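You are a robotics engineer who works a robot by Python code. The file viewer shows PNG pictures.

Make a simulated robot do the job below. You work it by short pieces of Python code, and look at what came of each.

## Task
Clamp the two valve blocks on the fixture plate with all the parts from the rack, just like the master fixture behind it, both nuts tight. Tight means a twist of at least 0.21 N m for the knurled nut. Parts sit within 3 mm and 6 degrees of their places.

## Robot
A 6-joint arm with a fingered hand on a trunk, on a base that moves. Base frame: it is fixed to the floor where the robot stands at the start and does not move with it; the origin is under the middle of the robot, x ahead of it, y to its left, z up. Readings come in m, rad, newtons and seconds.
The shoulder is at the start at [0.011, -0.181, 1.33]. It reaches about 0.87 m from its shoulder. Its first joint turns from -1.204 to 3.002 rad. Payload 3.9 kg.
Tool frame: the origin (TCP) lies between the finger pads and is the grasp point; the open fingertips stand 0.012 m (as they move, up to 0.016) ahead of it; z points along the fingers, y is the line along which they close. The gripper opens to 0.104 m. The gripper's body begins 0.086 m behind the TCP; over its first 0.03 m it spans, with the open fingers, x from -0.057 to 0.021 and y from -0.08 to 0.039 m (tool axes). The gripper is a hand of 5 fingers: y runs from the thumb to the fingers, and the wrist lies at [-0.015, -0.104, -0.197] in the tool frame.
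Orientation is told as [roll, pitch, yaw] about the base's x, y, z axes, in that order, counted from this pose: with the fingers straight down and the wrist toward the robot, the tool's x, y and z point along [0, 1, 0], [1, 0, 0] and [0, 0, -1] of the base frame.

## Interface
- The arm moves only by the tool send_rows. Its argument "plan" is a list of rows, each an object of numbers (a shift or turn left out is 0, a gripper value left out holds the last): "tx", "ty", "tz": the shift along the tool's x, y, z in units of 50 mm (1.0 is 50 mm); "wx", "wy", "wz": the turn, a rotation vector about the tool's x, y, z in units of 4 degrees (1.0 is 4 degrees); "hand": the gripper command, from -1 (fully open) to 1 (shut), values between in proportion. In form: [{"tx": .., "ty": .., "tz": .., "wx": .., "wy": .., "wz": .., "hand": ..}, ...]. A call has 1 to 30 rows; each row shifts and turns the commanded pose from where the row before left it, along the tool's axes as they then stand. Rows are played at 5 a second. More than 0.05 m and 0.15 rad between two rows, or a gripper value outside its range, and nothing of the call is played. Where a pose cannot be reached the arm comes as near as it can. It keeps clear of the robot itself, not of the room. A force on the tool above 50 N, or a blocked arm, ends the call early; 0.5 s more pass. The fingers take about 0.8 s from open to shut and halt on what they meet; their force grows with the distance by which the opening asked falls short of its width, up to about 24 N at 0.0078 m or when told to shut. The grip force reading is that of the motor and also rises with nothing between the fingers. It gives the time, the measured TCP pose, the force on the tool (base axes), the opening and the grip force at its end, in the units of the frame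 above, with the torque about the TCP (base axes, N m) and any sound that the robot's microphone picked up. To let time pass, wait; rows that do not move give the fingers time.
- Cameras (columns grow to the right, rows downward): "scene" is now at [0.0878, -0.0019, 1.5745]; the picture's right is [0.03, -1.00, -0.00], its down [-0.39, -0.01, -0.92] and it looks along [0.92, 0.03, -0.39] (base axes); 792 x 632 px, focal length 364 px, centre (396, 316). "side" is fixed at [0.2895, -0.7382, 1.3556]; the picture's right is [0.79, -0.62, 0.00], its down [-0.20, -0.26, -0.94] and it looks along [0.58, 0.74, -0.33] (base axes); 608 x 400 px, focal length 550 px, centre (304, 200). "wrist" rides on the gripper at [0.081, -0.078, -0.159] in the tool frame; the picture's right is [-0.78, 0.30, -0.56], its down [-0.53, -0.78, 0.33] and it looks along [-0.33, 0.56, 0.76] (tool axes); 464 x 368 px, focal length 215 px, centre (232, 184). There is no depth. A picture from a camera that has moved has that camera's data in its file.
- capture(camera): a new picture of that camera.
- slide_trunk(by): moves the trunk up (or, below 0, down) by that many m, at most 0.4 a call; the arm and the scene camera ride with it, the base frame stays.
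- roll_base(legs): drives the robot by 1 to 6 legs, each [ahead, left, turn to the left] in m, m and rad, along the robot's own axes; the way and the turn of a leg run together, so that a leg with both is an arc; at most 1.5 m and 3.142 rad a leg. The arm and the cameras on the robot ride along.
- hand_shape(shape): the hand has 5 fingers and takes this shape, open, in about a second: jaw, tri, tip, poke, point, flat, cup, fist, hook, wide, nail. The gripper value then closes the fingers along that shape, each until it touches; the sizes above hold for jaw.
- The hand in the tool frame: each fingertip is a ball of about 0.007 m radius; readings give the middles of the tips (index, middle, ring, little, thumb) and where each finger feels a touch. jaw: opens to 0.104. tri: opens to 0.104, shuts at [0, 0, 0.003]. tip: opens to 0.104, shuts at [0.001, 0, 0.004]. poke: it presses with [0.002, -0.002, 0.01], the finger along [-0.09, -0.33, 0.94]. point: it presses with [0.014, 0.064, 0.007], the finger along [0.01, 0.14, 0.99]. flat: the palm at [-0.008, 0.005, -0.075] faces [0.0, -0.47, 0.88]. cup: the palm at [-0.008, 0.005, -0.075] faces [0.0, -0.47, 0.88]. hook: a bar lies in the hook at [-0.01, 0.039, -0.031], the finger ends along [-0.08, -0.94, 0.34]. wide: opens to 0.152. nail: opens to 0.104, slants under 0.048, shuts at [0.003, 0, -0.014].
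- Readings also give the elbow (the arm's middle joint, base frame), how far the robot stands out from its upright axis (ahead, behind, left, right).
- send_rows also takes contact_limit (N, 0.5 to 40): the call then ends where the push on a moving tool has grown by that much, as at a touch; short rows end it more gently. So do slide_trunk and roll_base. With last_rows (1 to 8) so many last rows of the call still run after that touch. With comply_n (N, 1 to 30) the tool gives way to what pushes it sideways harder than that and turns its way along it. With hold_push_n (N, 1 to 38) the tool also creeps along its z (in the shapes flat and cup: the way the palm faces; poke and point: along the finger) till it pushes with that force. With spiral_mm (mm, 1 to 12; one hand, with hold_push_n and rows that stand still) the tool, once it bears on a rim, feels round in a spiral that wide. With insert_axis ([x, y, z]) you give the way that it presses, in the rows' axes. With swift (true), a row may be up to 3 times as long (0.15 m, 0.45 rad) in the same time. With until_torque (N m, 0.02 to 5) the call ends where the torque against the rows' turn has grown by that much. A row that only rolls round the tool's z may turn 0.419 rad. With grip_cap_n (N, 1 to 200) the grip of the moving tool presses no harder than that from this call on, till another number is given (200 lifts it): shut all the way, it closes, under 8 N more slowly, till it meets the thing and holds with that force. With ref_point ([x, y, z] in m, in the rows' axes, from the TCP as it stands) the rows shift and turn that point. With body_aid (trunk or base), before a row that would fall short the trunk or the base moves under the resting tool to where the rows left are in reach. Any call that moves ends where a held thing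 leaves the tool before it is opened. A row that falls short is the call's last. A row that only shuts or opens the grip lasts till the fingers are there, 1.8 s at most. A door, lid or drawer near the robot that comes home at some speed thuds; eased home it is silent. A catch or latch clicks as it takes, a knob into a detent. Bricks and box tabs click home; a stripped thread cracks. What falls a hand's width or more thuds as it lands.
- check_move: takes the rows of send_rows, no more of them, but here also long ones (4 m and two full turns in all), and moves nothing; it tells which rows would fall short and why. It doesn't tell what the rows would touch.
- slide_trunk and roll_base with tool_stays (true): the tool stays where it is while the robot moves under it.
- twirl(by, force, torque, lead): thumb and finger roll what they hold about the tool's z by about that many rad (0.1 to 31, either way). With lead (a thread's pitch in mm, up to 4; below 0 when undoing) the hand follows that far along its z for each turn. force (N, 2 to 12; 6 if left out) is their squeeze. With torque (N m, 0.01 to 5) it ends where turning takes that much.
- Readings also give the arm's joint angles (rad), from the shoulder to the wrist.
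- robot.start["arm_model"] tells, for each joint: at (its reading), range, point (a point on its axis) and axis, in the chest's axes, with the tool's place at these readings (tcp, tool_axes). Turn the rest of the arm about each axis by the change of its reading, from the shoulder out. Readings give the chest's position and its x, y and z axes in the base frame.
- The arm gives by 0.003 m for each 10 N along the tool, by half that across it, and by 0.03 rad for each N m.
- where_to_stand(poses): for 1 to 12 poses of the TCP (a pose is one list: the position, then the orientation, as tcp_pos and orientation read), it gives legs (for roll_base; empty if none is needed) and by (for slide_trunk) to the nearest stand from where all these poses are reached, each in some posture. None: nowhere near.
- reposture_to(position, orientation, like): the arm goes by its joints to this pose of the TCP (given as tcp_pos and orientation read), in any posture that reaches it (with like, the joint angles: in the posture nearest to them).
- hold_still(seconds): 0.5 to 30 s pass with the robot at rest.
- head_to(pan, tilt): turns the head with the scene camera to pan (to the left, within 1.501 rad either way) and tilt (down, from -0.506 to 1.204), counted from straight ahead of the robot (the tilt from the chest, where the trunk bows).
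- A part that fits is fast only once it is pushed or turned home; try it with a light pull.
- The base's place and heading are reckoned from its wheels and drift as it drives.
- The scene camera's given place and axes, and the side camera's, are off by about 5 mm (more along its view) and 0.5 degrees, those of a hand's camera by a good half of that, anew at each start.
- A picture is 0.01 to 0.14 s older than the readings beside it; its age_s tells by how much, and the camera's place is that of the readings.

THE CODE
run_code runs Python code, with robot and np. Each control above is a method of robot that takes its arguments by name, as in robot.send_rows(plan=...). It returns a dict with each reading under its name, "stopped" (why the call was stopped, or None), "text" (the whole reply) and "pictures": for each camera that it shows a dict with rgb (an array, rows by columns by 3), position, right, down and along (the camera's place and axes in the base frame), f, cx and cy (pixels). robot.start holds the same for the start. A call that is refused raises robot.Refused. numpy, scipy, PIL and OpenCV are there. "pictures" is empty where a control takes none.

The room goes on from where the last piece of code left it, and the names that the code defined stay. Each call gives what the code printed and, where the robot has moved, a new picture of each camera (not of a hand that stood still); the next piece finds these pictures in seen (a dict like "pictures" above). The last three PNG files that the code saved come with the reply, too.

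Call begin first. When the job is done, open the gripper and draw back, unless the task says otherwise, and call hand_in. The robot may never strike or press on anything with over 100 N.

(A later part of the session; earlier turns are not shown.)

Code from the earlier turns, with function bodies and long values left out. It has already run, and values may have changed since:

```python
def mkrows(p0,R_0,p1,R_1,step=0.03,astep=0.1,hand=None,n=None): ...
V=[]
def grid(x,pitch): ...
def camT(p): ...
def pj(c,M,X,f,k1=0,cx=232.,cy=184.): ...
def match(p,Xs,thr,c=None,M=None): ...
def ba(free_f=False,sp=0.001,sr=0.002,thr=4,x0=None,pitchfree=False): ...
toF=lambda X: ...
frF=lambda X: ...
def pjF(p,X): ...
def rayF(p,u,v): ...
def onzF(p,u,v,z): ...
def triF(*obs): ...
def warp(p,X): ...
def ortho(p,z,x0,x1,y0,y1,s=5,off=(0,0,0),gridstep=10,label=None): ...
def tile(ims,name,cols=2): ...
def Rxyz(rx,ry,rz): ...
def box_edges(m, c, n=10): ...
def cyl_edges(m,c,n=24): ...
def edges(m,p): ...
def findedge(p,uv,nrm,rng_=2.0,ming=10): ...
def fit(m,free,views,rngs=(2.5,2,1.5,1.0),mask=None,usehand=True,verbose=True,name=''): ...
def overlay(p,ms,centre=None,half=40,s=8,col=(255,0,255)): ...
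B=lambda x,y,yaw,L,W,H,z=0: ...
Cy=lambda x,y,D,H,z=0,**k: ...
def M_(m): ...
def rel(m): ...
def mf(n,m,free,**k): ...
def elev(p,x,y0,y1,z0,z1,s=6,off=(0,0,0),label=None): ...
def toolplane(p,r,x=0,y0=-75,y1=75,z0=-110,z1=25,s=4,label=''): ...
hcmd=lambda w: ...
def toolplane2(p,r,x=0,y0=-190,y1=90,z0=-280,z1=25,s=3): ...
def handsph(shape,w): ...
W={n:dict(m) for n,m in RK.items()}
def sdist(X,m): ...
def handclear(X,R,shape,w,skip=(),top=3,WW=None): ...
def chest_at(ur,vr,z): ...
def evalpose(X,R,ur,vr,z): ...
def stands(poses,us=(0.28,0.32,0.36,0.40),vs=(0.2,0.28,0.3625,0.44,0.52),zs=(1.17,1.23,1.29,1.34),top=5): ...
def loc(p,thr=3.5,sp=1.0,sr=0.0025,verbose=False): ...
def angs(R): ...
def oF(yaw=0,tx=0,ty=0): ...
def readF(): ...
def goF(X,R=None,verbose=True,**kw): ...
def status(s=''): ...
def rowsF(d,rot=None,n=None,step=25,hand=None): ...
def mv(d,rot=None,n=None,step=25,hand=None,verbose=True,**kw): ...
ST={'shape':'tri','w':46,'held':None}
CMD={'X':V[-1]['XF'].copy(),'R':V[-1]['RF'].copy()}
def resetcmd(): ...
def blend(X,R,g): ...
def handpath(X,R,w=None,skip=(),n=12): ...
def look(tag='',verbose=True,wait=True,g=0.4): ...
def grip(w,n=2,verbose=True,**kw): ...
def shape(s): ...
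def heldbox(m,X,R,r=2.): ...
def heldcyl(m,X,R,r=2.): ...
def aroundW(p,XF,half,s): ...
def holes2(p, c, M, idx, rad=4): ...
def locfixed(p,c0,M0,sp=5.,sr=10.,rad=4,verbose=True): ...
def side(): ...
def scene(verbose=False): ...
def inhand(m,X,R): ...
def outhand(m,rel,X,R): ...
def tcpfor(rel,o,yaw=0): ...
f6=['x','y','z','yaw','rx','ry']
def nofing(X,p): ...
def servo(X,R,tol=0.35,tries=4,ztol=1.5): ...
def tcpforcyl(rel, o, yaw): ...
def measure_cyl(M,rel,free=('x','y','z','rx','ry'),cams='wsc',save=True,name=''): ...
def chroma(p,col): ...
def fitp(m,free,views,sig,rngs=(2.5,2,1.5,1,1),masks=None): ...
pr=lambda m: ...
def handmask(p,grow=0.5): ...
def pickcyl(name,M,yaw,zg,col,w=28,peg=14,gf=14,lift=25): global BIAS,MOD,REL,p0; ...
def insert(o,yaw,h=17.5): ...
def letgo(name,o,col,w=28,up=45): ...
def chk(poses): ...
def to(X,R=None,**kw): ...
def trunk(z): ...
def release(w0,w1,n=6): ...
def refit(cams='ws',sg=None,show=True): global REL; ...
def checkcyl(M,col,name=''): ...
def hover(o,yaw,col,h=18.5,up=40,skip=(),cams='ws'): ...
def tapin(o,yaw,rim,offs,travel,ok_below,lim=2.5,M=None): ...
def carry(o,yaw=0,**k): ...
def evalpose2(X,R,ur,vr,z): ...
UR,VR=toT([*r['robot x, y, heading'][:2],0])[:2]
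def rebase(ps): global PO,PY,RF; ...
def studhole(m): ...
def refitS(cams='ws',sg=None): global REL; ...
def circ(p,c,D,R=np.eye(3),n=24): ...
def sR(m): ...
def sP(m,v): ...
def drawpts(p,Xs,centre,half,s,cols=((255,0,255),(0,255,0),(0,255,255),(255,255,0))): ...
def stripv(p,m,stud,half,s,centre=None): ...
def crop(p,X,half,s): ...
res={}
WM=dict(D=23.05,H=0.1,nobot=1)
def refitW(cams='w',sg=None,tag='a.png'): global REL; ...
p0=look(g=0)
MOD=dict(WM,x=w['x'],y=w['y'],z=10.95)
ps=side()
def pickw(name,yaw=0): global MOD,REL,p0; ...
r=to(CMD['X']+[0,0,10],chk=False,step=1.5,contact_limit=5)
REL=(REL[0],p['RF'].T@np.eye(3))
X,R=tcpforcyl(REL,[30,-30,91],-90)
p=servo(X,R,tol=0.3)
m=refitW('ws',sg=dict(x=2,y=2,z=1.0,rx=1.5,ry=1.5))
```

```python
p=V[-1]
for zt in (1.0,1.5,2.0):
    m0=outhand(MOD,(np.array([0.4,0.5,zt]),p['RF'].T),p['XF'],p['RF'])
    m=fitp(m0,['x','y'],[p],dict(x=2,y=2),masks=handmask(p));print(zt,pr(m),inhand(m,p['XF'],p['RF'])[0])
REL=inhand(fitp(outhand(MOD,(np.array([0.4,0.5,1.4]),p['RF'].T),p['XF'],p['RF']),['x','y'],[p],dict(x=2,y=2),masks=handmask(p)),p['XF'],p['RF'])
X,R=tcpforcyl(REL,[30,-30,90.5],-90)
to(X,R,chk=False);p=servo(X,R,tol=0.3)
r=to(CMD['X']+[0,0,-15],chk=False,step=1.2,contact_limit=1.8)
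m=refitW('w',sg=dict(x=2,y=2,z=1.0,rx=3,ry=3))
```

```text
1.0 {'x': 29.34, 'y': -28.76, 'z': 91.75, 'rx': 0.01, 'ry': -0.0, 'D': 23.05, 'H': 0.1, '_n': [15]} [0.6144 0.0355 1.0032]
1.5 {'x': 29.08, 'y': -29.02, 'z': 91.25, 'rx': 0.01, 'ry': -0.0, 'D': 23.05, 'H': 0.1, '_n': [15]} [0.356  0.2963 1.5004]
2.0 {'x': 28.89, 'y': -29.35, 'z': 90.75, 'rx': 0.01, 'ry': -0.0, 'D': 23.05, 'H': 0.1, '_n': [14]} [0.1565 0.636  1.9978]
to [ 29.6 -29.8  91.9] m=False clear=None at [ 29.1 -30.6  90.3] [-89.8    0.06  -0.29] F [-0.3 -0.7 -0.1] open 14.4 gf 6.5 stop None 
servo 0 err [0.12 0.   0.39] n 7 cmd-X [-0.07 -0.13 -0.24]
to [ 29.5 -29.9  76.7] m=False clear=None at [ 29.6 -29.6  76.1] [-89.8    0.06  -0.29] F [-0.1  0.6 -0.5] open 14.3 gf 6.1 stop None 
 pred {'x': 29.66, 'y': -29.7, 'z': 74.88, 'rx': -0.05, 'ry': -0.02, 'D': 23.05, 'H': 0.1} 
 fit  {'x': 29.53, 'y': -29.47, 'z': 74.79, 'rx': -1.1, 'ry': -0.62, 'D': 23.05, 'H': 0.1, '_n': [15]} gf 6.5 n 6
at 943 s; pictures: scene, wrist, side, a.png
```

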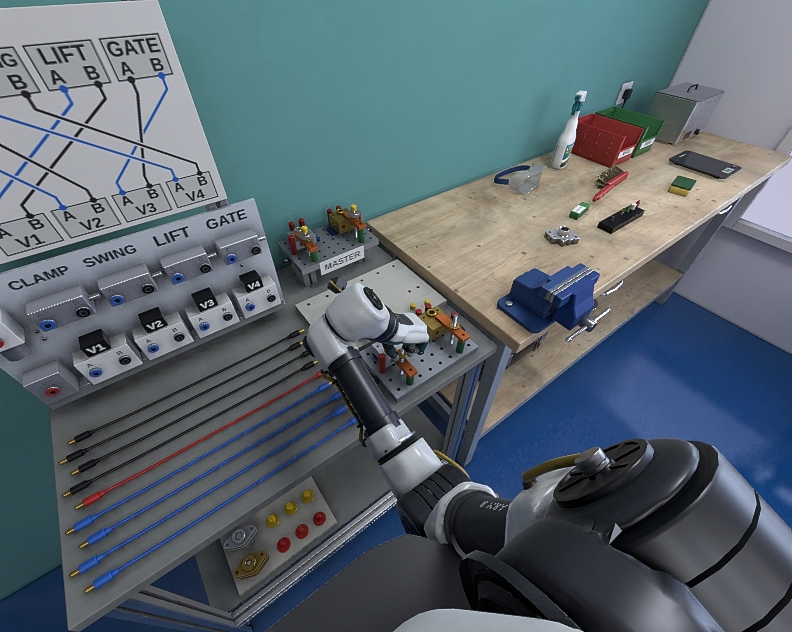

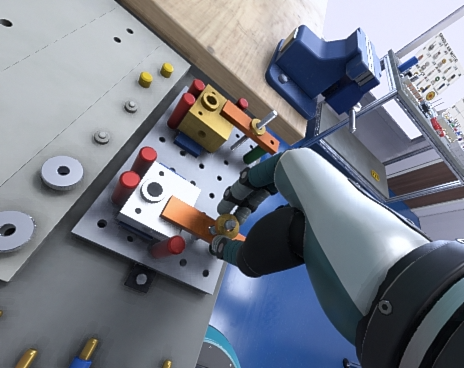

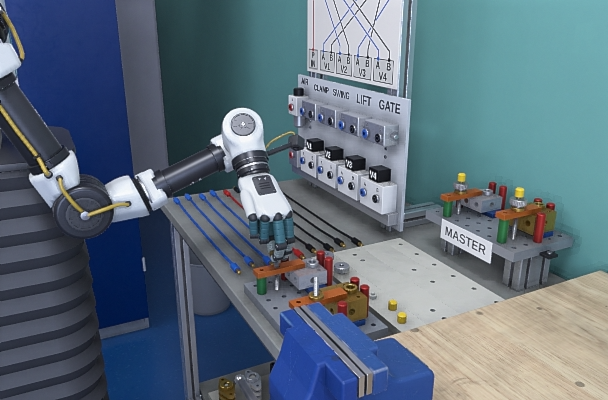

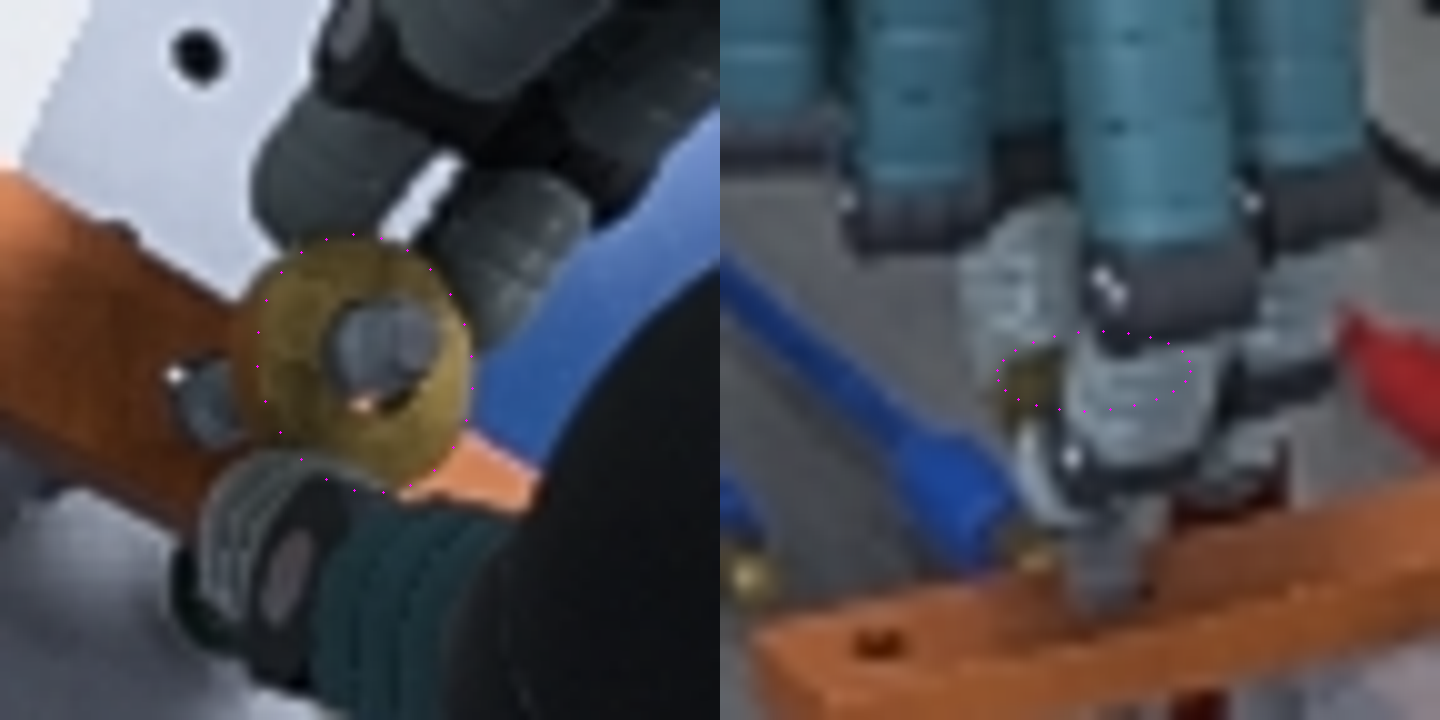

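```python
r=to(CMD['X']+[0.2,-0.3,-(m['z']-54.5)],chk=False,step=1.6,contact_limit=2.0);print(r.get('touch'))
p=look(g=0.5);m=outhand(MOD,REL,p['XF'],p['RF']);print(pr(m))
assert m['z']<59
release(15,34)
r=to(CMD['X']+[0,0,50],chk=False,step=6,contact_limit=5)
p=look();ps=side()
m=fitp(dict(WM,x=30,y=-30,z=51.5),['x','y','z'],[p,ps],dict(x=2,y=2,z=2),masks=handmask(p));print(pr(m))
W['washL']=Cy(30,-30,24,5,46)
tile([overlay(p,[m],half=36,s=10),overlay(ps,[m],half=24,s=15)],'a.png',2)
```

```text
to [ 29.7 -30.2  56.3] m=False clear=None at [ 30.1 -29.8  57.2] [-89.91   0.06  -0.23] F [-0.8 -0.2  0.5] open 16.2 gf 6.1 stop stopped in row 13: the force on the tool changed by as much as was asked; the commanded pose now lies on the row's line, as far along as the tool got 
[[0.0052, 0.0109, 0.0025], [-0.0048, 0.0105, 0.0055], None, None, [0.0013, -0.0097, 0.0022]]
loc n 6 e 0.04 corr [-0.4  0.9  0.7  0.7  0.6 -2.3] tcpF [ 29.93 -29.64  57.85] ang [-90.08   0.15  -0.39]
{'x': 30.21, 'y': -29.65, 'z': 56.36, 'rx': -1.1, 'ry': -0.6, 'D': 23.05, 'H': 0.1}
release at [ 31.2 -30.8  56. ] [-89.85   0.23  -0.34] F [0.1 0.1 0.1] open 34.3 gf 0.1 stop None 
to [ 30.1 -29.8 107.2] m=False clear=None at [ 29.5 -30.2 108. ] [-89.85   0.23  -0.34] F [-0.1 -1.5  0.8] open 34.3 gf 0.0 stop None 
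loc n 7 e 0.05 corr [-0.7  0.2  0.4  0.7 -1.  -2.1] tcpF [ 28.31 -30.22 108.03] ang [-90.05   0.25  -0.49]
{'x': 31.19, 'y': -30.11, 'z': 52.15, 'D': 23.05, 'H': 0.1, '_n': [23, 20]}
at 953 s; pictures: scene, wrist, side, a.png
```

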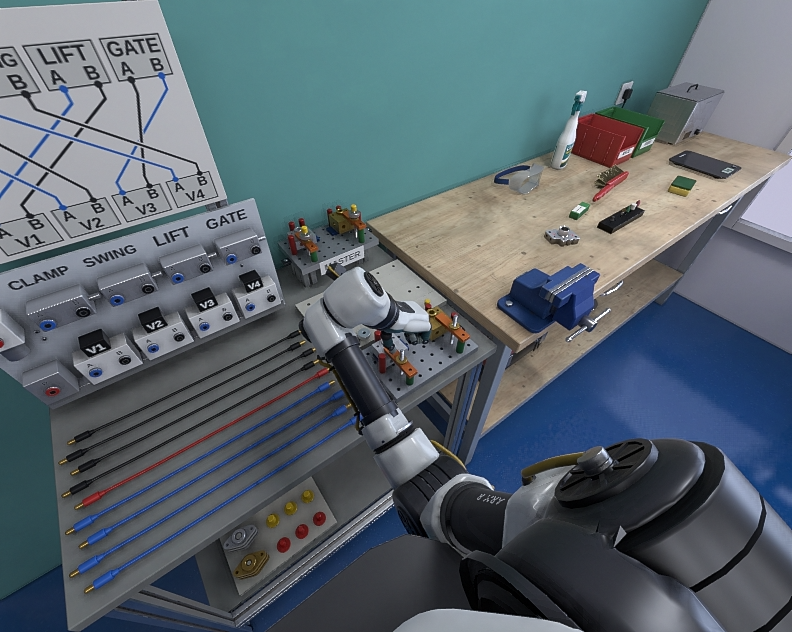

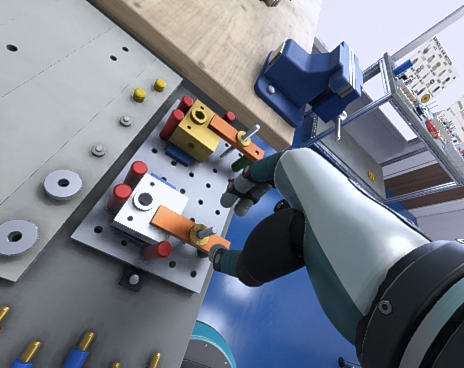

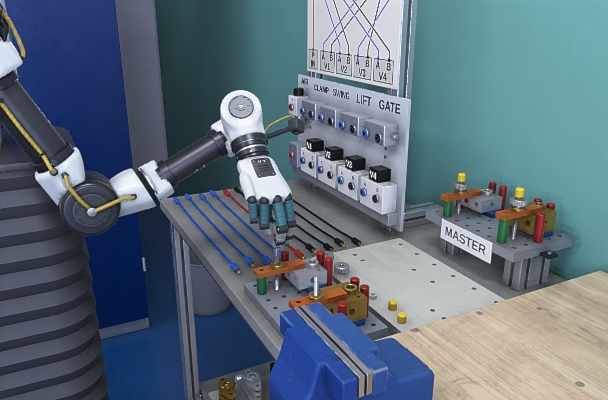

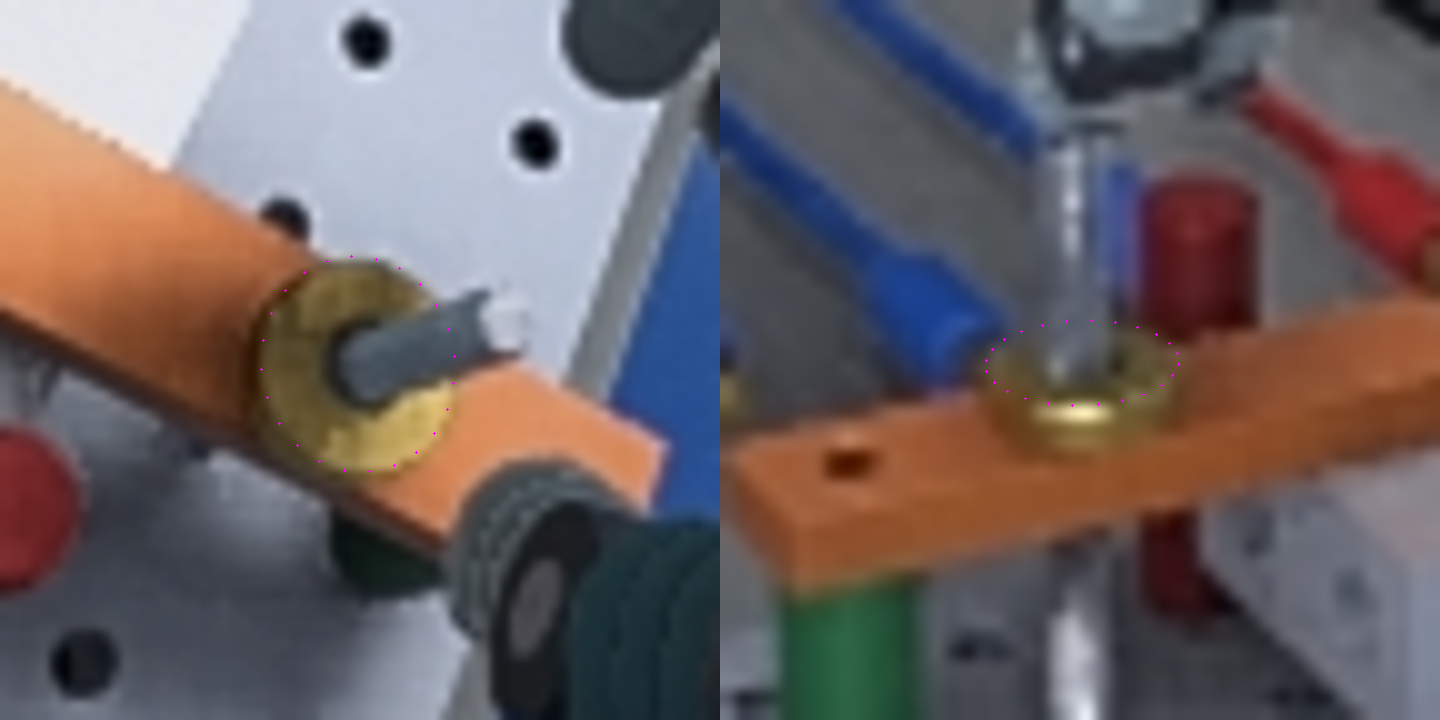

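```python
SV=[V[-1]]
for X,yaw in [((-10,-80,125),-90),((40,-150,130),-90),((90,-215,130),-60),((130,-150,125),-30),((120,-60,115),-45),((170,-100,100),0),((150,-10,100),0)]:
    try:
        to(X,oF(yaw),step=15,verbose=False);SV.append(look())
    except Exception as e: print(X,yaw,str(e)[:200])
tile([v['rgb'] for v in SV],'a.png',3)
print({k:W[k] for k in ['alu','brass','padL','padR','pin0','pin3']})
```

```text
loc n 12 e 0.04 corr [-1.  -0.3  0.8  1.3  0.6 -1.7] tcpF [-10.82 -80.39 126.16] ang [-90.07  -0.07  -0.19]
loc n 10 e 0.04 corr [-0.2 -1.5  1.6 -0.9  0.1 -2.8] tcpF [  39.71 -149.63  129.38] ang [-90.11  -0.04   0.05]
loc n 10 e 0.05 corr [-0.7 -0.6  1.1  1.3  1.8 -1.9] tcpF [  89.7  -214.87  129.53] ang [-59.89  -0.09  -0.14]
loc n 25 e 0.06 corr [-0.2 -0.6  0.8 -0.5 -0.2 -3.6] tcpF [ 131.19 -149.97  125.4 ] ang [-30.26  -0.21  -0.03]
loc n 21 e 0.06 corr [-0.  -0.2  1.2  0.   1.  -2.6] tcpF [121.17 -59.85 116.18] ang [-44.98   0.24   0.12]
loc n 18 e 0.06 corr [-0.3 -0.3  0.3 -1.9  0.8 -1.8] tcpF [170.11 -99.9  100.38] ang [-0.07 -0.21  0.01]
loc n 10 e 0.06 corr [ 0.2 -0.8  0.6 -1.5  0.1 -0.8] tcpF [148.58  -9.87 100.73] ang [-0.08 -0.16 -0.02]
{'alu': {'x': 84.56, 'y': -37.69, 'z': 10, 'yaw': 0.18, 'L': 56, 'W': 60, 'H': 26}, 'brass': {'x': 84.4, 'y': -171.0, 'z': 10, 'yaw': -0.8, 'L': 56, 'W': 60, 'H': 38}, 'padL': {'x': 90, 'y': -45, 'z': 0, 'yaw': 0, 'L': 36, 'W': 80, 'H': 10}, 'padR': {'x': 90, 'y': -165, 'z': 0, 'yaw': 0, 'L': 36, 'W': 80, 'H': 10}, 'pin0': {'x': 120, 'y': -30, 'z': 0, 'D': 15, 'H': 55}, 'pin3': {'x': 120, 'y': -150, 'z': 0, 'D': 14.7, 'H': 54.7}}
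at 969 s; pictures: scene, wrist, side, a.png
```

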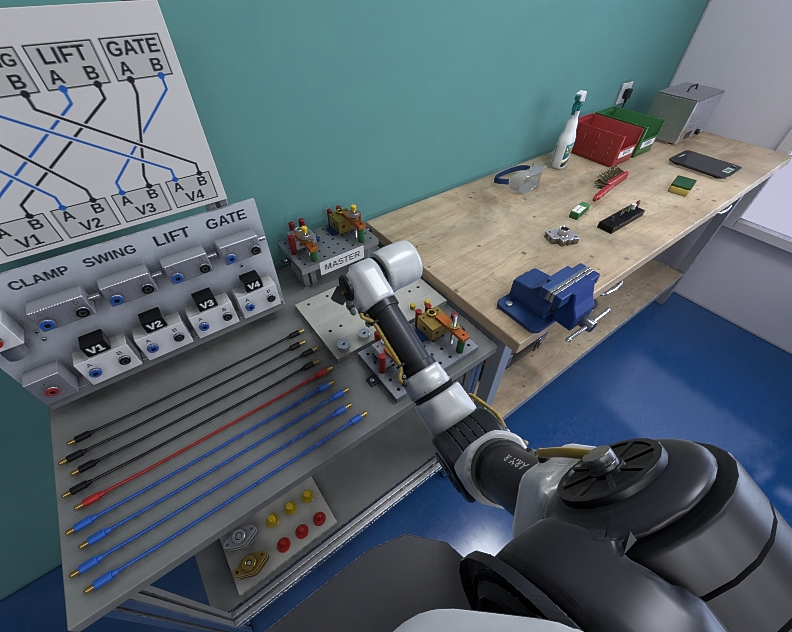

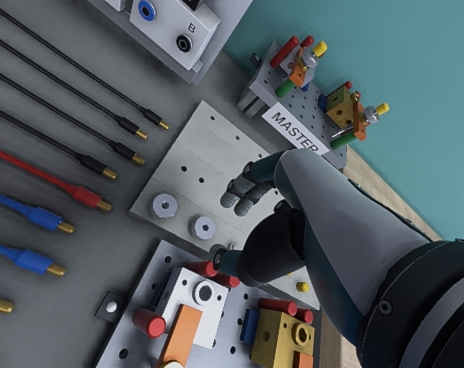

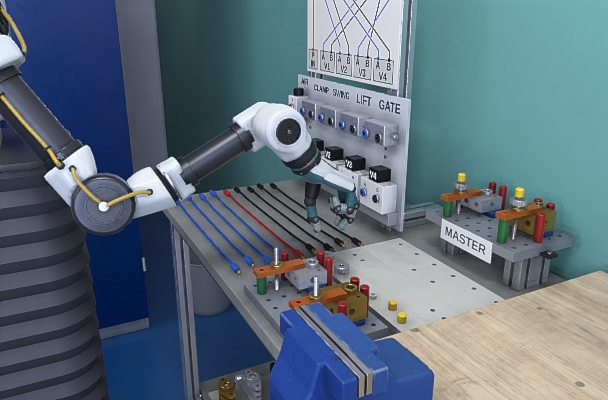

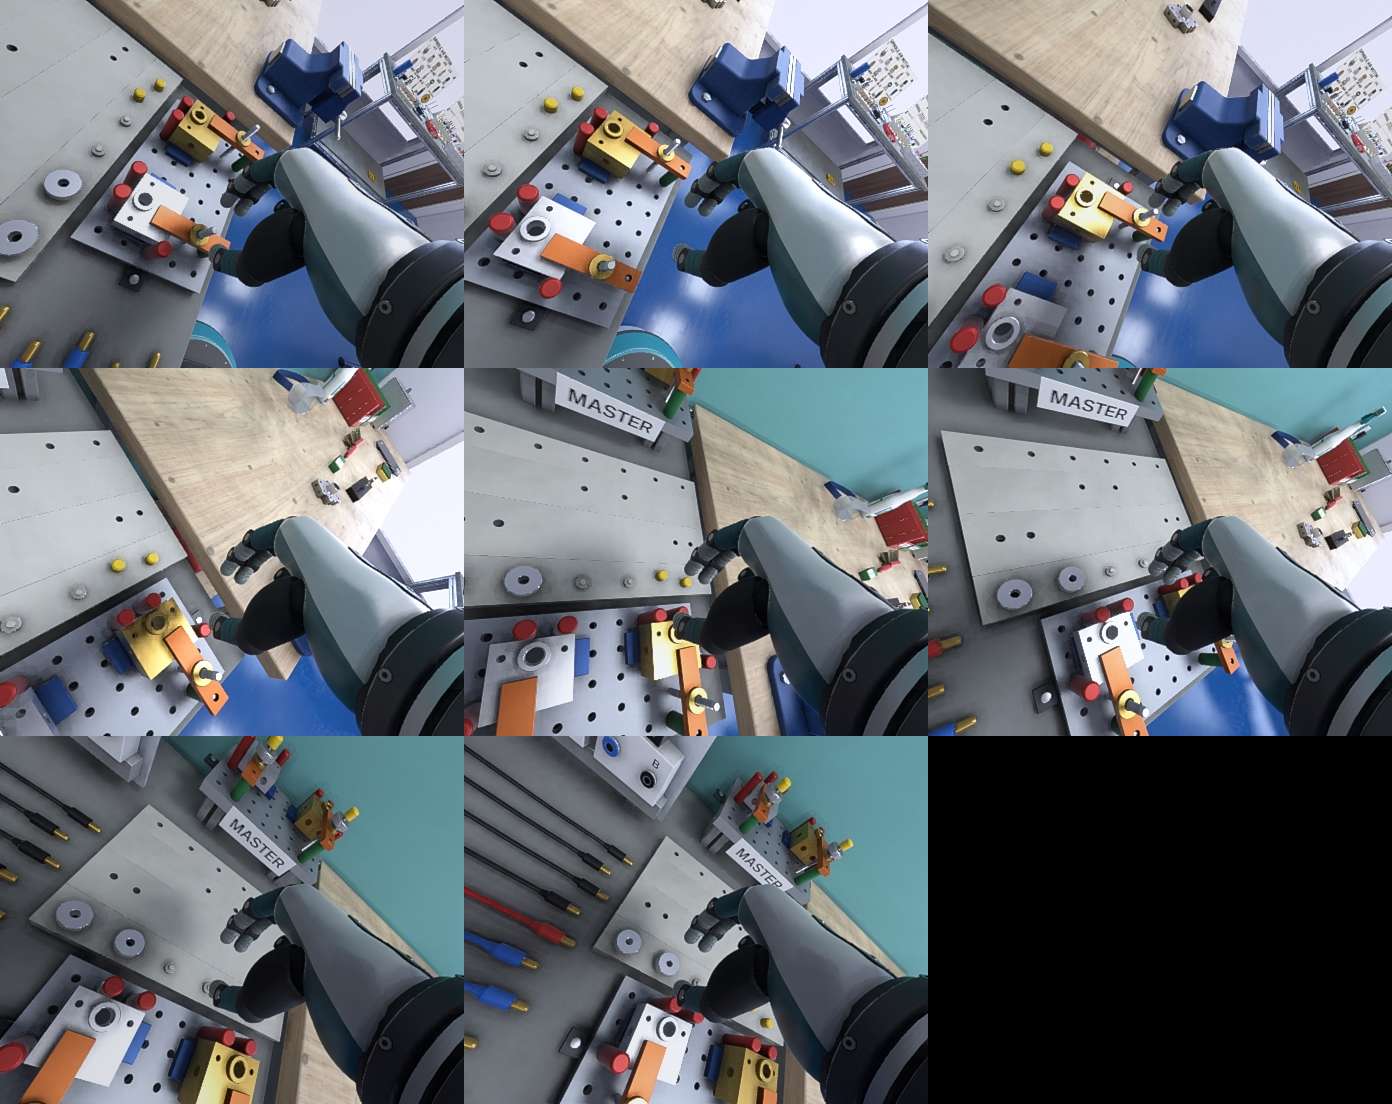

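```python
def occl(excl):
    keys=[k for k in W if k not in excl and k not in('plate','rack','bench','master','panel','vice','mL','mR','mtop')]
    def mask(X,pp):
        c=toF(pp['c']);ok=np.ones(len(X),bool);d=c-X;d/=np.linalg.norm(d,axis=1)[:,None]
        for t in np.arange(1.5,110,1.5):
            P=X+d*t
            for k in keys: ok&=sdist(P,W[k])>0.3
        if 'XF' in pp:
            n_,S=handsph(pp.get('shape',ST['shape']),pp.get('w',ST['w']));Sw=S[:,:3]@pp['RF'].T+pp['XF'];kk=np.array([a!='body' for a in n_])
            ok&=handmask(pp)(X,pp)
        return ok
    return mask
def survey(SV):
    out={}
    for k in ['alu','brass']:
        out[k]=m=fitp(W[k],['x','y','z','yaw'],SV,dict(x=2,y=2,z=1,yaw=2),masks=occl([k,k+'B']),rngs=(2.5,1.5,1));print(k,pr(m))
    for k in ['strapL','strapR']:
        out[k]=m=fitp(dict(W[k],W=93.7,L=21.9,H=10),f6,SV,dict(x=2,y=2,z=1,yaw=2,rx=2,ry=2),masks=occl([k]),rngs=(2.5,1.5,1));print(k,pr(m))
    for k in ['pin%d'%i for i in range(6)]:
        out[k]=m=fitp(Cy(W[k]['x'],W[k]['y'],14.2,0.1,55,nobot=1),['x','y','z'],SV,dict(x=2,y=2,z=2),masks=occl([k]),rngs=(2.5,1.5,1));print(k,pr(m))
    return out
S1=survey(SV)
for k in ['nut0','nut1']:
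    m=fitp(Cy(W[k]['x'],W[k]['y'],28.8,0.1,14,nobot=1),['x','y','z','D'],SV,dict(x=2,y=2,z=2,D=1),masks=occl([k]),rngs=(2.5,1.5,1));print(k,pr(m));S1[k]=m
tile([overlay(SV[i],list(S1.values()),centre=c,half=90,s=4) for i,c in ((1,(70,-100,40)),(4,(80,-110,30)),(5,(90,-40,30)),(7,(130,-20,30)))],'a.png',2)
```

```text
alu {'x': 84.72, 'y': -37.7, 'z': 10.54, 'yaw': 0.21, 'H': 26.0, '_n': [48, 54, 45, 26, 35, 51, 35, 48]}
brass {'x': 84.48, 'y': -170.9, 'z': 10.06, 'yaw': -0.92, 'H': 38.0, '_n': [55, 62, 71, 75, 52, 24, 44, 46]}
strapL {'x': 35.47, 'y': -30.31, 'z': 36.25, 'yaw': -89.71, 'rx': -0.54, 'ry': -0.16, 'H': 10.0, '_n': [61, 67, 58, 45, 59, 53, 34]}
strapR {'x': 34.48, 'y': -179.9, 'z': 48.1, 'yaw': -89.17, 'rx': 0.07, 'ry': -1.13, 'H': 10.0, '_n': [73, 64, 76, 83, 63, 32, 40, 22]}
pin0 {'x': 119.79, 'y': -30.5, 'z': 55.47, 'D': 14.2, 'H': 0.1, '_n': [21, 23, 22, 22, 21, 24, 22]}
pin1 {'x': 119.97, 'y': -60.6, 'z': 54.88, 'D': 14.2, 'H': 0.1, '_n': [22, 24, 23, 10, 21, 22, 24, 15]}
pin2 {'x': 60.15, 'y': -0.83, 'z': 54.33, 'D': 14.2, 'H': 0.1, '_n': [23, 22, 4, 23, 13, 21]}
pin3 {'x': 119.68, 'y': -150.96, 'z': 54.76, 'D': 14.2, 'H': 0.1, '_n': [22, 23, 23, 21, 22, 23, 24, 24]}
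pin4 {'x': 119.59, 'y': -181.03, 'z': 54.79, 'D': 14.2, 'H': 0.1, '_n': [24, 24, 24, 21, 5, 24, 24, 24]}
pin5 {'x': 59.05, 'y': -211.41, 'z': 54.81, 'D': 14.2, 'H': 0.1, '_n': [24, 24, 24, 19, 22]}
nut0 {'x': 170.13, 'y': 34.73, 'z': 13.09, 'D': 29.44, 'H': 0.1, '_n': [16, 24, 24, 24]}
nut1 {'x': 171.09, 'y': -23.09, 'z': 12.93, 'D': 29.38, 'H': 0.1, '_n': [24, 24, 24, 24, 24]}
at 969 s; pictures: a.png
```

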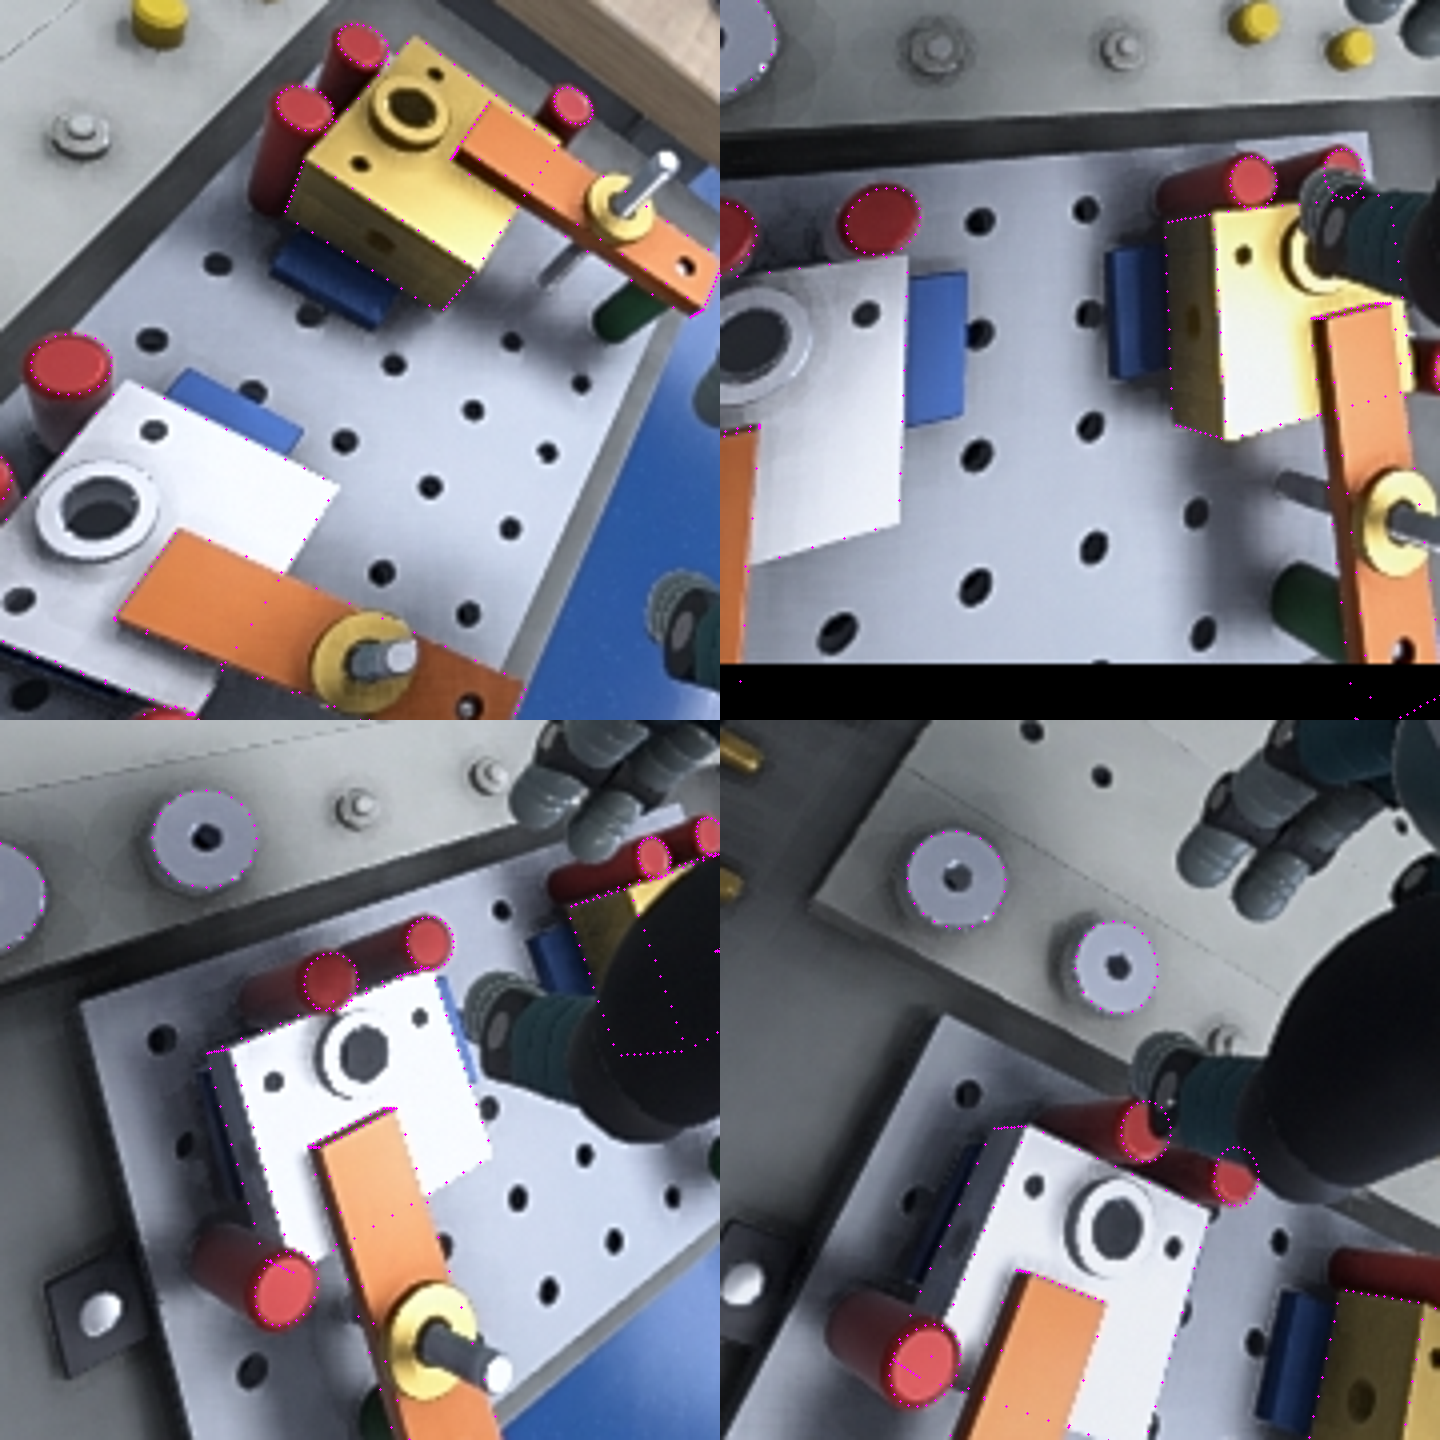

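```python
for k in ['nut0','nut1']:
    W[k]=Cy(S1[k]['x'],S1[k]['y'],30,15,-2)
    for yaw in (20,0,-20,-35,-50,-70,-90):
        X=np.array([W[k]['x'],W[k]['y'],12.])
        print(k,yaw,handclear(X,oF(yaw),'tip',40,skip=('rack',k),top=2),[np.round(evalpose(X,oF(yaw),UR,VR,z)[:2],2).tolist() for z in (1.24,1.28,1.335)])
for s in ((30,-30,100),(30,-30,66),(30,-180,112),(30,-180,78)):
    for yaw in (20,0,-20,-45,-70,-90):
        print(s,yaw,handclear(np.array(s,float),oF(yaw),'tip',38,top=2),[np.round(evalpose(np.array(s,float),oF(yaw),UR,VR,z)[:2],2).tolist() for z in (1.28,1.335)])
```

```text
nut0 20 [(7.9, 'plate', 'thumb'), (32.7, 'alu', 'thumb')] [[0.56, 0.04], [0.62, 0.04], [0.6, 0.04]]
nut0 0 [(14.3, 'plate', 'thumb'), (35.2, 'nut1', 'ring')] [[0.54, 0.04], [0.53, 0.04], [0.51, 0.04]]
nut0 -20 [(23.2, 'plate', 'thumb'), (30.6, 'nut1', 'ring')] [[0.44, 0.04], [0.43, 0.04], [0.43, 0.04]]
nut0 -35 [(25.6, 'nut1', 'index'), (28.5, 'pin0', 'little')] [[0.37, 0.05], [0.38, 0.05], [0.38, 0.05]]
nut0 -50 [(18.5, 'nut1', 'index'), (23.1, 'pin0', 'little')] [[0.33, 0.05], [0.33, 0.05], [0.34, 0.05]]
nut0 -70 [(9.5, 'nut1', 'index'), (23.9, 'pin0', 'little')] [[0.29, 0.05], [0.3, 0.05], [0.31, 0.05]]
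nut0 -90 [(5.4, 'nut1', 'index'), (28.1, 'plate', 'index')] [[0.27, 0.05], [0.29, 0.05], [0.3, 0.05]]
nut1 20 [(-1.8, 'pin0', 'thumb'), (5.4, 'plate', 'thumb')] [[0.61, 0.04], [0.71, 0.04], [0.71, 0.04]]
nut1 0 [(1.0, 'pin0', 'thumb'), (4.3, 'plate', 'thumb')] [[0.64, 0.04], [0.67, 0.04], [0.64, 0.04]]
nut1 -20 [(5.4, 'plate', 'thumb'), (12.0, 'pin0', 'thumb')] [[0.59, 0.04], [0.58, 0.04], [0.56, 0.04]]
nut1 -35 [(8.0, 'plate', 'thumb'), (14.2, 'pin1', 'little')] [[0.52, 0.04], [0.51, 0.04], [0.5, 0.04]]
nut1 -50 [(11.1, 'pin0', 'little'), (11.3, 'pin1', 'little')] [[0.47, 0.04], [0.46, 0.04], [0.46, 0.04]]
nut1 -70 [(2.7, 'pin0', 'little'), (5.0, 'pin1', 'little')] [[0.42, 0.04], [0.42, 0.04], [0.42, 0.04]]
nut1 -90 [(-0.6, 'pin0', 'little'), (6.4, 'nut0', 'thumb')] [[0.31, 0.04], [0.4, 0.04], [0.4, 0.04]]
(30, -30, 100) 20 [(19.4, 'studL', 'index'), (37.0, 'pin2', 'index')] [[0.4, 0.11], [0.5, 0.11]]
(30, -30, 100) 0 [(19.4, 'studL', 'index'), (40.3, 'washL', 'index')] [[0.35, 0.11], [0.46, 0.11]]
(30, -30, 100) -20 [(19.4, 'studL', 'index'), (40.3, 'washL', 'index')] [[0.36, 0.11], [0.47, 0.11]]
(30, -30, 100) -45 [(19.4, 'studL', 'index'), (40.3, 'washL', 'index')] [[0.22, 0.11], [0.4, 0.11]]
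(30, -30, 100) -70 [(19.4, 'studL', 'index'), (40.3, 'washL', 'index')] [[0.11, 0.11], [0.26, 0.11]]
(30, -30, 100) -90 [(19.4, 'studL', 'index'), (40.3, 'washL', 'index')] [[-1, 0], [0.12, 0.11]]
(30, -30, 66) 20 [(9.3, 'pin2', 'index'), (10.2, 'strapL', 'index')] [[0.45, 0.07], [0.57, 0.07]]
(30, -30, 66) 0 [(10.2, 'strapL', 'index'), (10.9, 'washL', 'index')] [[0.4, 0.08], [0.53, 0.08]]
(30, -30, 66) -20 [(10.2, 'strapL', 'index'), (10.9, 'washL', 'index')] [[0.41, 0.08], [0.54, 0.08]]
(30, -30, 66) -45 [(10.9, 'washL', 'index'), (11.7, 'strapL', 'index')] [[0.33, 0.07], [0.5, 0.07]]
(30, -30, 66) -70 [(10.9, 'washL', 'index'), (12.1, 'studL', 'middleC')] [[0.2, 0.07], [0.35, 0.07]]
(30, -30, 66) -90 [(10.9, 'washL', 'index'), (12.1, 'studL', 'middleC')] [[0.06, 0.07], [0.2, 0.07]]
(30, -180, 112) 20 [(19.5, 'studR', 'index'), (40.3, 'washR', 'index')] [[-1, 0], [0.86, 0.1]]
(30, -180, 112) 0 [(19.5, 'studR', 'index'), (40.3, 'washR', 'index')] [[-1, 0], [0.73, 0.11]]
(30, -180, 112) -20 [(19.5, 'studR', 'index'), (40.3, 'washR', 'index')] [[-1, 0], [0.68, 0.11]]
(30, -180, 112) -45 [(19.5, 'studR', 'index'), (40.3, 'washR', 'index')] [[0.49, 0.11], [0.59, 0.11]]
(30, -180, 112) -70 [(19.5, 'studR', 'index'), (40.3, 'washR', 'index')] [[0.2, 0.11], [0.34, 0.11]]
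(30, -180, 112) -90 [(19.5, 'studR', 'index'), (40.3, 'washR', 'index')] [[0.05, 0.11], [0.19, 0.11]]
(30, -180, 78) 20 [(10.2, 'strapR', 'index'), (10.9, 'washR', 'index')] [[-1, 0], [0.92, 0.07]]
(30, -180, 78) 0 [(10.2, 'strapR', 'index'), (10.9, 'washR', 'index')] [[-1, 0], [0.8, 0.08]]
(30, -180, 78) -20 [(10.2, 'strapR', 'index'), (10.9, 'washR', 'index')] [[0.63, 0.08], [0.75, 0.08]]
(30, -180, 78) -45 [(10.9, 'washR', 'index'), (11.7, 'strapR', 'index')] [[0.55, 0.07], [0.67, 0.07]]
(30, -180, 78) -70 [(10.9, 'washR', 'index'), (12.5, 'studR', 'middleC')] [[0.28, 0.07], [0.43, 0.07]]
(30, -180, 78) -90 [(10.9, 'washR', 'index'), (12.5, 'studR', 'middleC')] [[0.13, 0.07], [0.27, 0.07]]
at 969 s; pictures: none, as the robot has not moved
```

```python
to([175,-20,90],oF(-30),step=15,verbose=False)
shape('tip');resetcmd()
for X in ((30,-30,115),(30,-30,66),(30,-180,125),(30,-180,78)):
    rows=mkrows(CMD['X']/1000,CMD['R'],np.array(X,float)/1000,oF(-25),0.04,0.2)
    c=robot.check_move(plan=rows);print(X,c['text'][:200].replace('\n',' | '))
k='nut1';X=np.array([W[k]['x'],W[k]['y'],12.]);R=oF(-30)
to(X+[0,0,25],R,w=41,step=12);servo(X+[0,0,25],R,tol=0.7,tries=2)
to(X+[0,0,3],R,step=6,skip=('rack',k));p=servo(X+[0,0,3],R,tol=0.5)
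ps=side()
tile([overlay(p,[S1[k]],half=45,s=8),overlay(ps,[S1[k]],half=24,s=15)],'a.png',2)
```

```text
(30, -30, 115) every row is in reach | fingertips at the last pose, as now bent (base frame): [[0.847, -0.036, 0.98], [0.792, -0.007, 1.026], [0.78, -0.018, 1.037], [0.772, -0.027, 1.044], [0.752, 0.033, 0.98]]
(30, -30, 66) every row is in reach | fingertips at the last pose, as now bent (base frame): [[0.848, -0.036, 0.931], [0.792, -0.007, 0.978], [0.78, -0.018, 0.988], [0.772, -0.027, 0.995], [0.752, 0.033, 0.931]]
(30, -180, 125) every row is in reach | fingertips at the last pose, as now bent (base frame): [[0.82, -0.184, 0.99], [0.765, -0.155, 1.038], [0.752, -0.165, 1.047], [0.744, -0.175, 1.054], [0.724, -0.115, 0.99]]
(30, -180, 78) every row is in reach | fingertips at the last pose, as now bent (base frame): [[0.82, -0.184, 0.943], [0.765, -0.155, 0.991], [0.752, -0.165, 1.0], [0.744, -0.174, 1.007], [0.724, -0.115, 0.943]]
to [171.1 -23.1  37. ] m=0.52 clear=(16.8, 'nut1', 'index') at [173.1 -21.5  38. ] [-29.92   0.14   0.12] F [-0.3  0.6  0.6] open 39.2 gf 0.0 stop None 
servo 1 err [0.56 0.3  0.45] n 21 cmd-X [-0.08  0.05 -0.19]
to [171.1 -23.1  15. ] m=0.52 clear=(8.7, 'plate', 'thumb') at [171.8 -22.1  13.3] [-29.92  -0.16  -0.04] F [0.7 0.3 0.6] open 40.0 gf 0.1 stop None 
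servo 0 err [ 0.37  0.19 -0.47] n 13 cmd-X [ 0.1   0.14 -0.25]
at 978 s; pictures: scene, wrist, side, a.png
```

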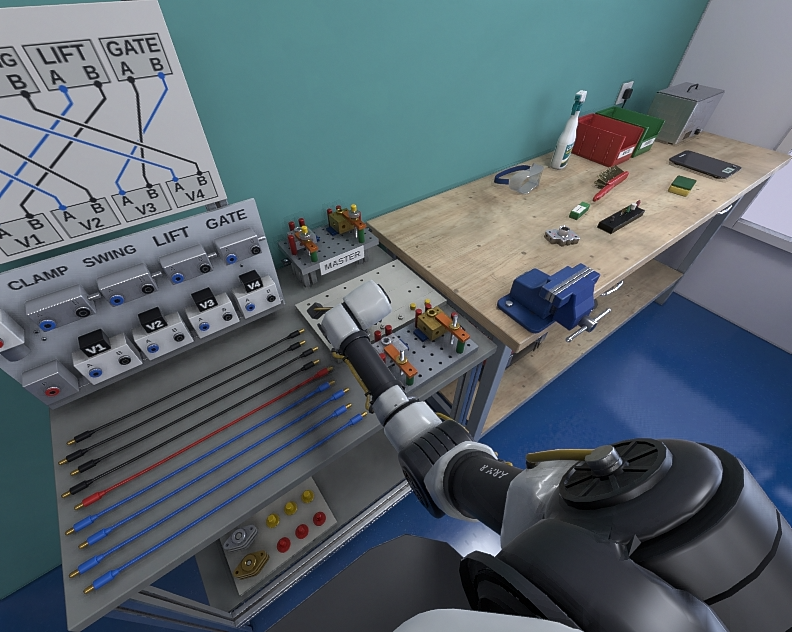

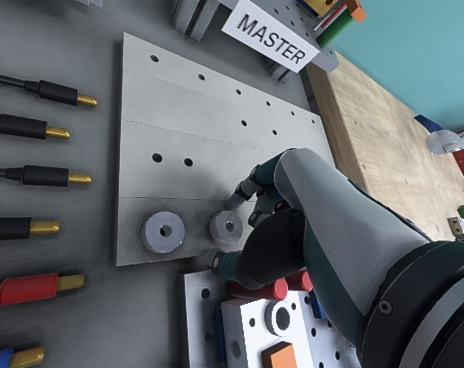

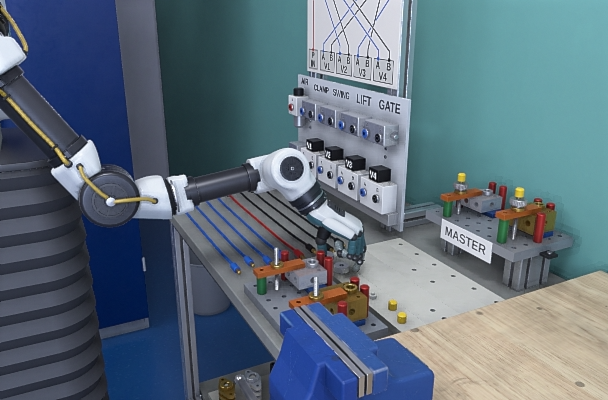

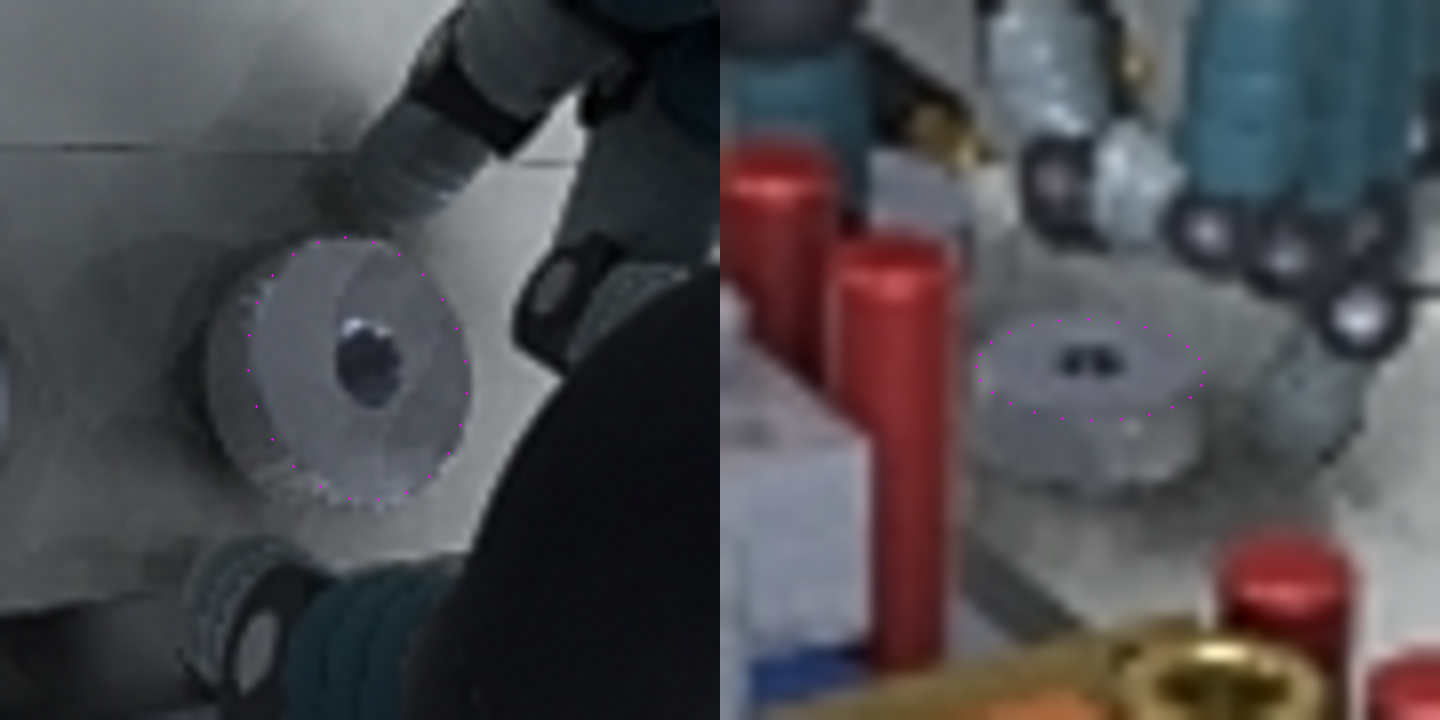

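```python
r=to(X+[0,0,0.2],R,chk=False,step=1.5,contact_limit=3);print(r.get('touch'))
p=look(g=0)
r=grip(0,n=3,grip_cap_n=12);print(r.get('touch'))
p0=look(g=0)
NM=dict(D=29.4,H=0.1,nobot=1)
MOD=dict(NM,x=S1[k]['x'],y=S1[k]['y'],z=13.0);REL=inhand(MOD,p0['XF'],p0['RF']);print(REL[0])
m=refitW(tag='b.png');print(REL[0])
assert r['opening']>0.02
r=to(CMD['X']+[0,0,14],chk=False,step=1.5,contact_limit=6);print(r.get('touch'))
m=refitW('ws');print(REL[0])
```

```text
to [171.1 -23.1  12.2] m=False clear=None at [171.5 -24.2  10.8] [-29.92  -0.06  -0.1 ] F [-0.2 -0.2  0.7] open 40.0 gf 0.1 stop None 
None
loc n 14 e 0.11 corr [ 0.2  0.7  0.7 -0.2  7.2 -1.8] tcpF [170.7  -23.87  13.2 ] ang [-29.91  -0.16   0.12]
grip at [171.4 -24.2  10.7] [-29.92  -0.16  -0.04] F [-0.   0.1  0.5] open 26.4 gf 6.9 stop None 
   tips [[0.1, 19.5, 3.6], [-8.2, -2.6, -55.3], [-0.2, -21.0, 3.4]]
[[0.0013, 0.0154, 0.004], None, None, None, [0.0005, -0.0164, 0.0024]]
loc n 15 e 0.08 corr [ 0.   0.7  0.4  0.1  5.3 -2.3] tcpF [170.87 -23.77  12.94] ang [-29.93  -0.13   0.  ]
[ 0.6988 -0.1569 -0.066 ]
 pred {'x': 170.95, 'y': -23.11, 'z': 12.82, 'rx': 0.05, 'ry': 0.04, 'D': 29.4, 'H': 0.1} 
 fit  {'x': 171.7, 'y': -23.04, 'z': 13.02, 'rx': 0.0, 'ry': 2.14, 'D': 29.4, 'H': 0.1, '_n': [19]} gf 8.7 n 15
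[ 1.1342  0.4529 -0.2668]
to [171.  -23.5  26.3] m=False clear=None at [171.6 -22.9  24.7] [-29.92  -0.06  -0.1 ] F [0.9 0.4 0.2] open 24.8 gf 12.2 stop None 
[[0.0018, 0.0149, 0.0045], None, None, None, [0.001, -0.0154, 0.0028]]
 pred {'x': 172.68, 'y': -21.91, 'z': 27.01, 'rx': -0.05, 'ry': 2.13, 'D': 29.4, 'H': 0.1} 
 fit  {'x': 172.48, 'y': -21.95, 'z': 27.39, 'rx': 2.72, 'ry': 0.16, 'D': 29.4, 'H': 0.1, '_n': [19, 20]} gf 11.6 n 15
[ 0.9949  0.2987 -0.6466]
at 984 s; pictures: scene, wrist, side, b.png, a.png
```

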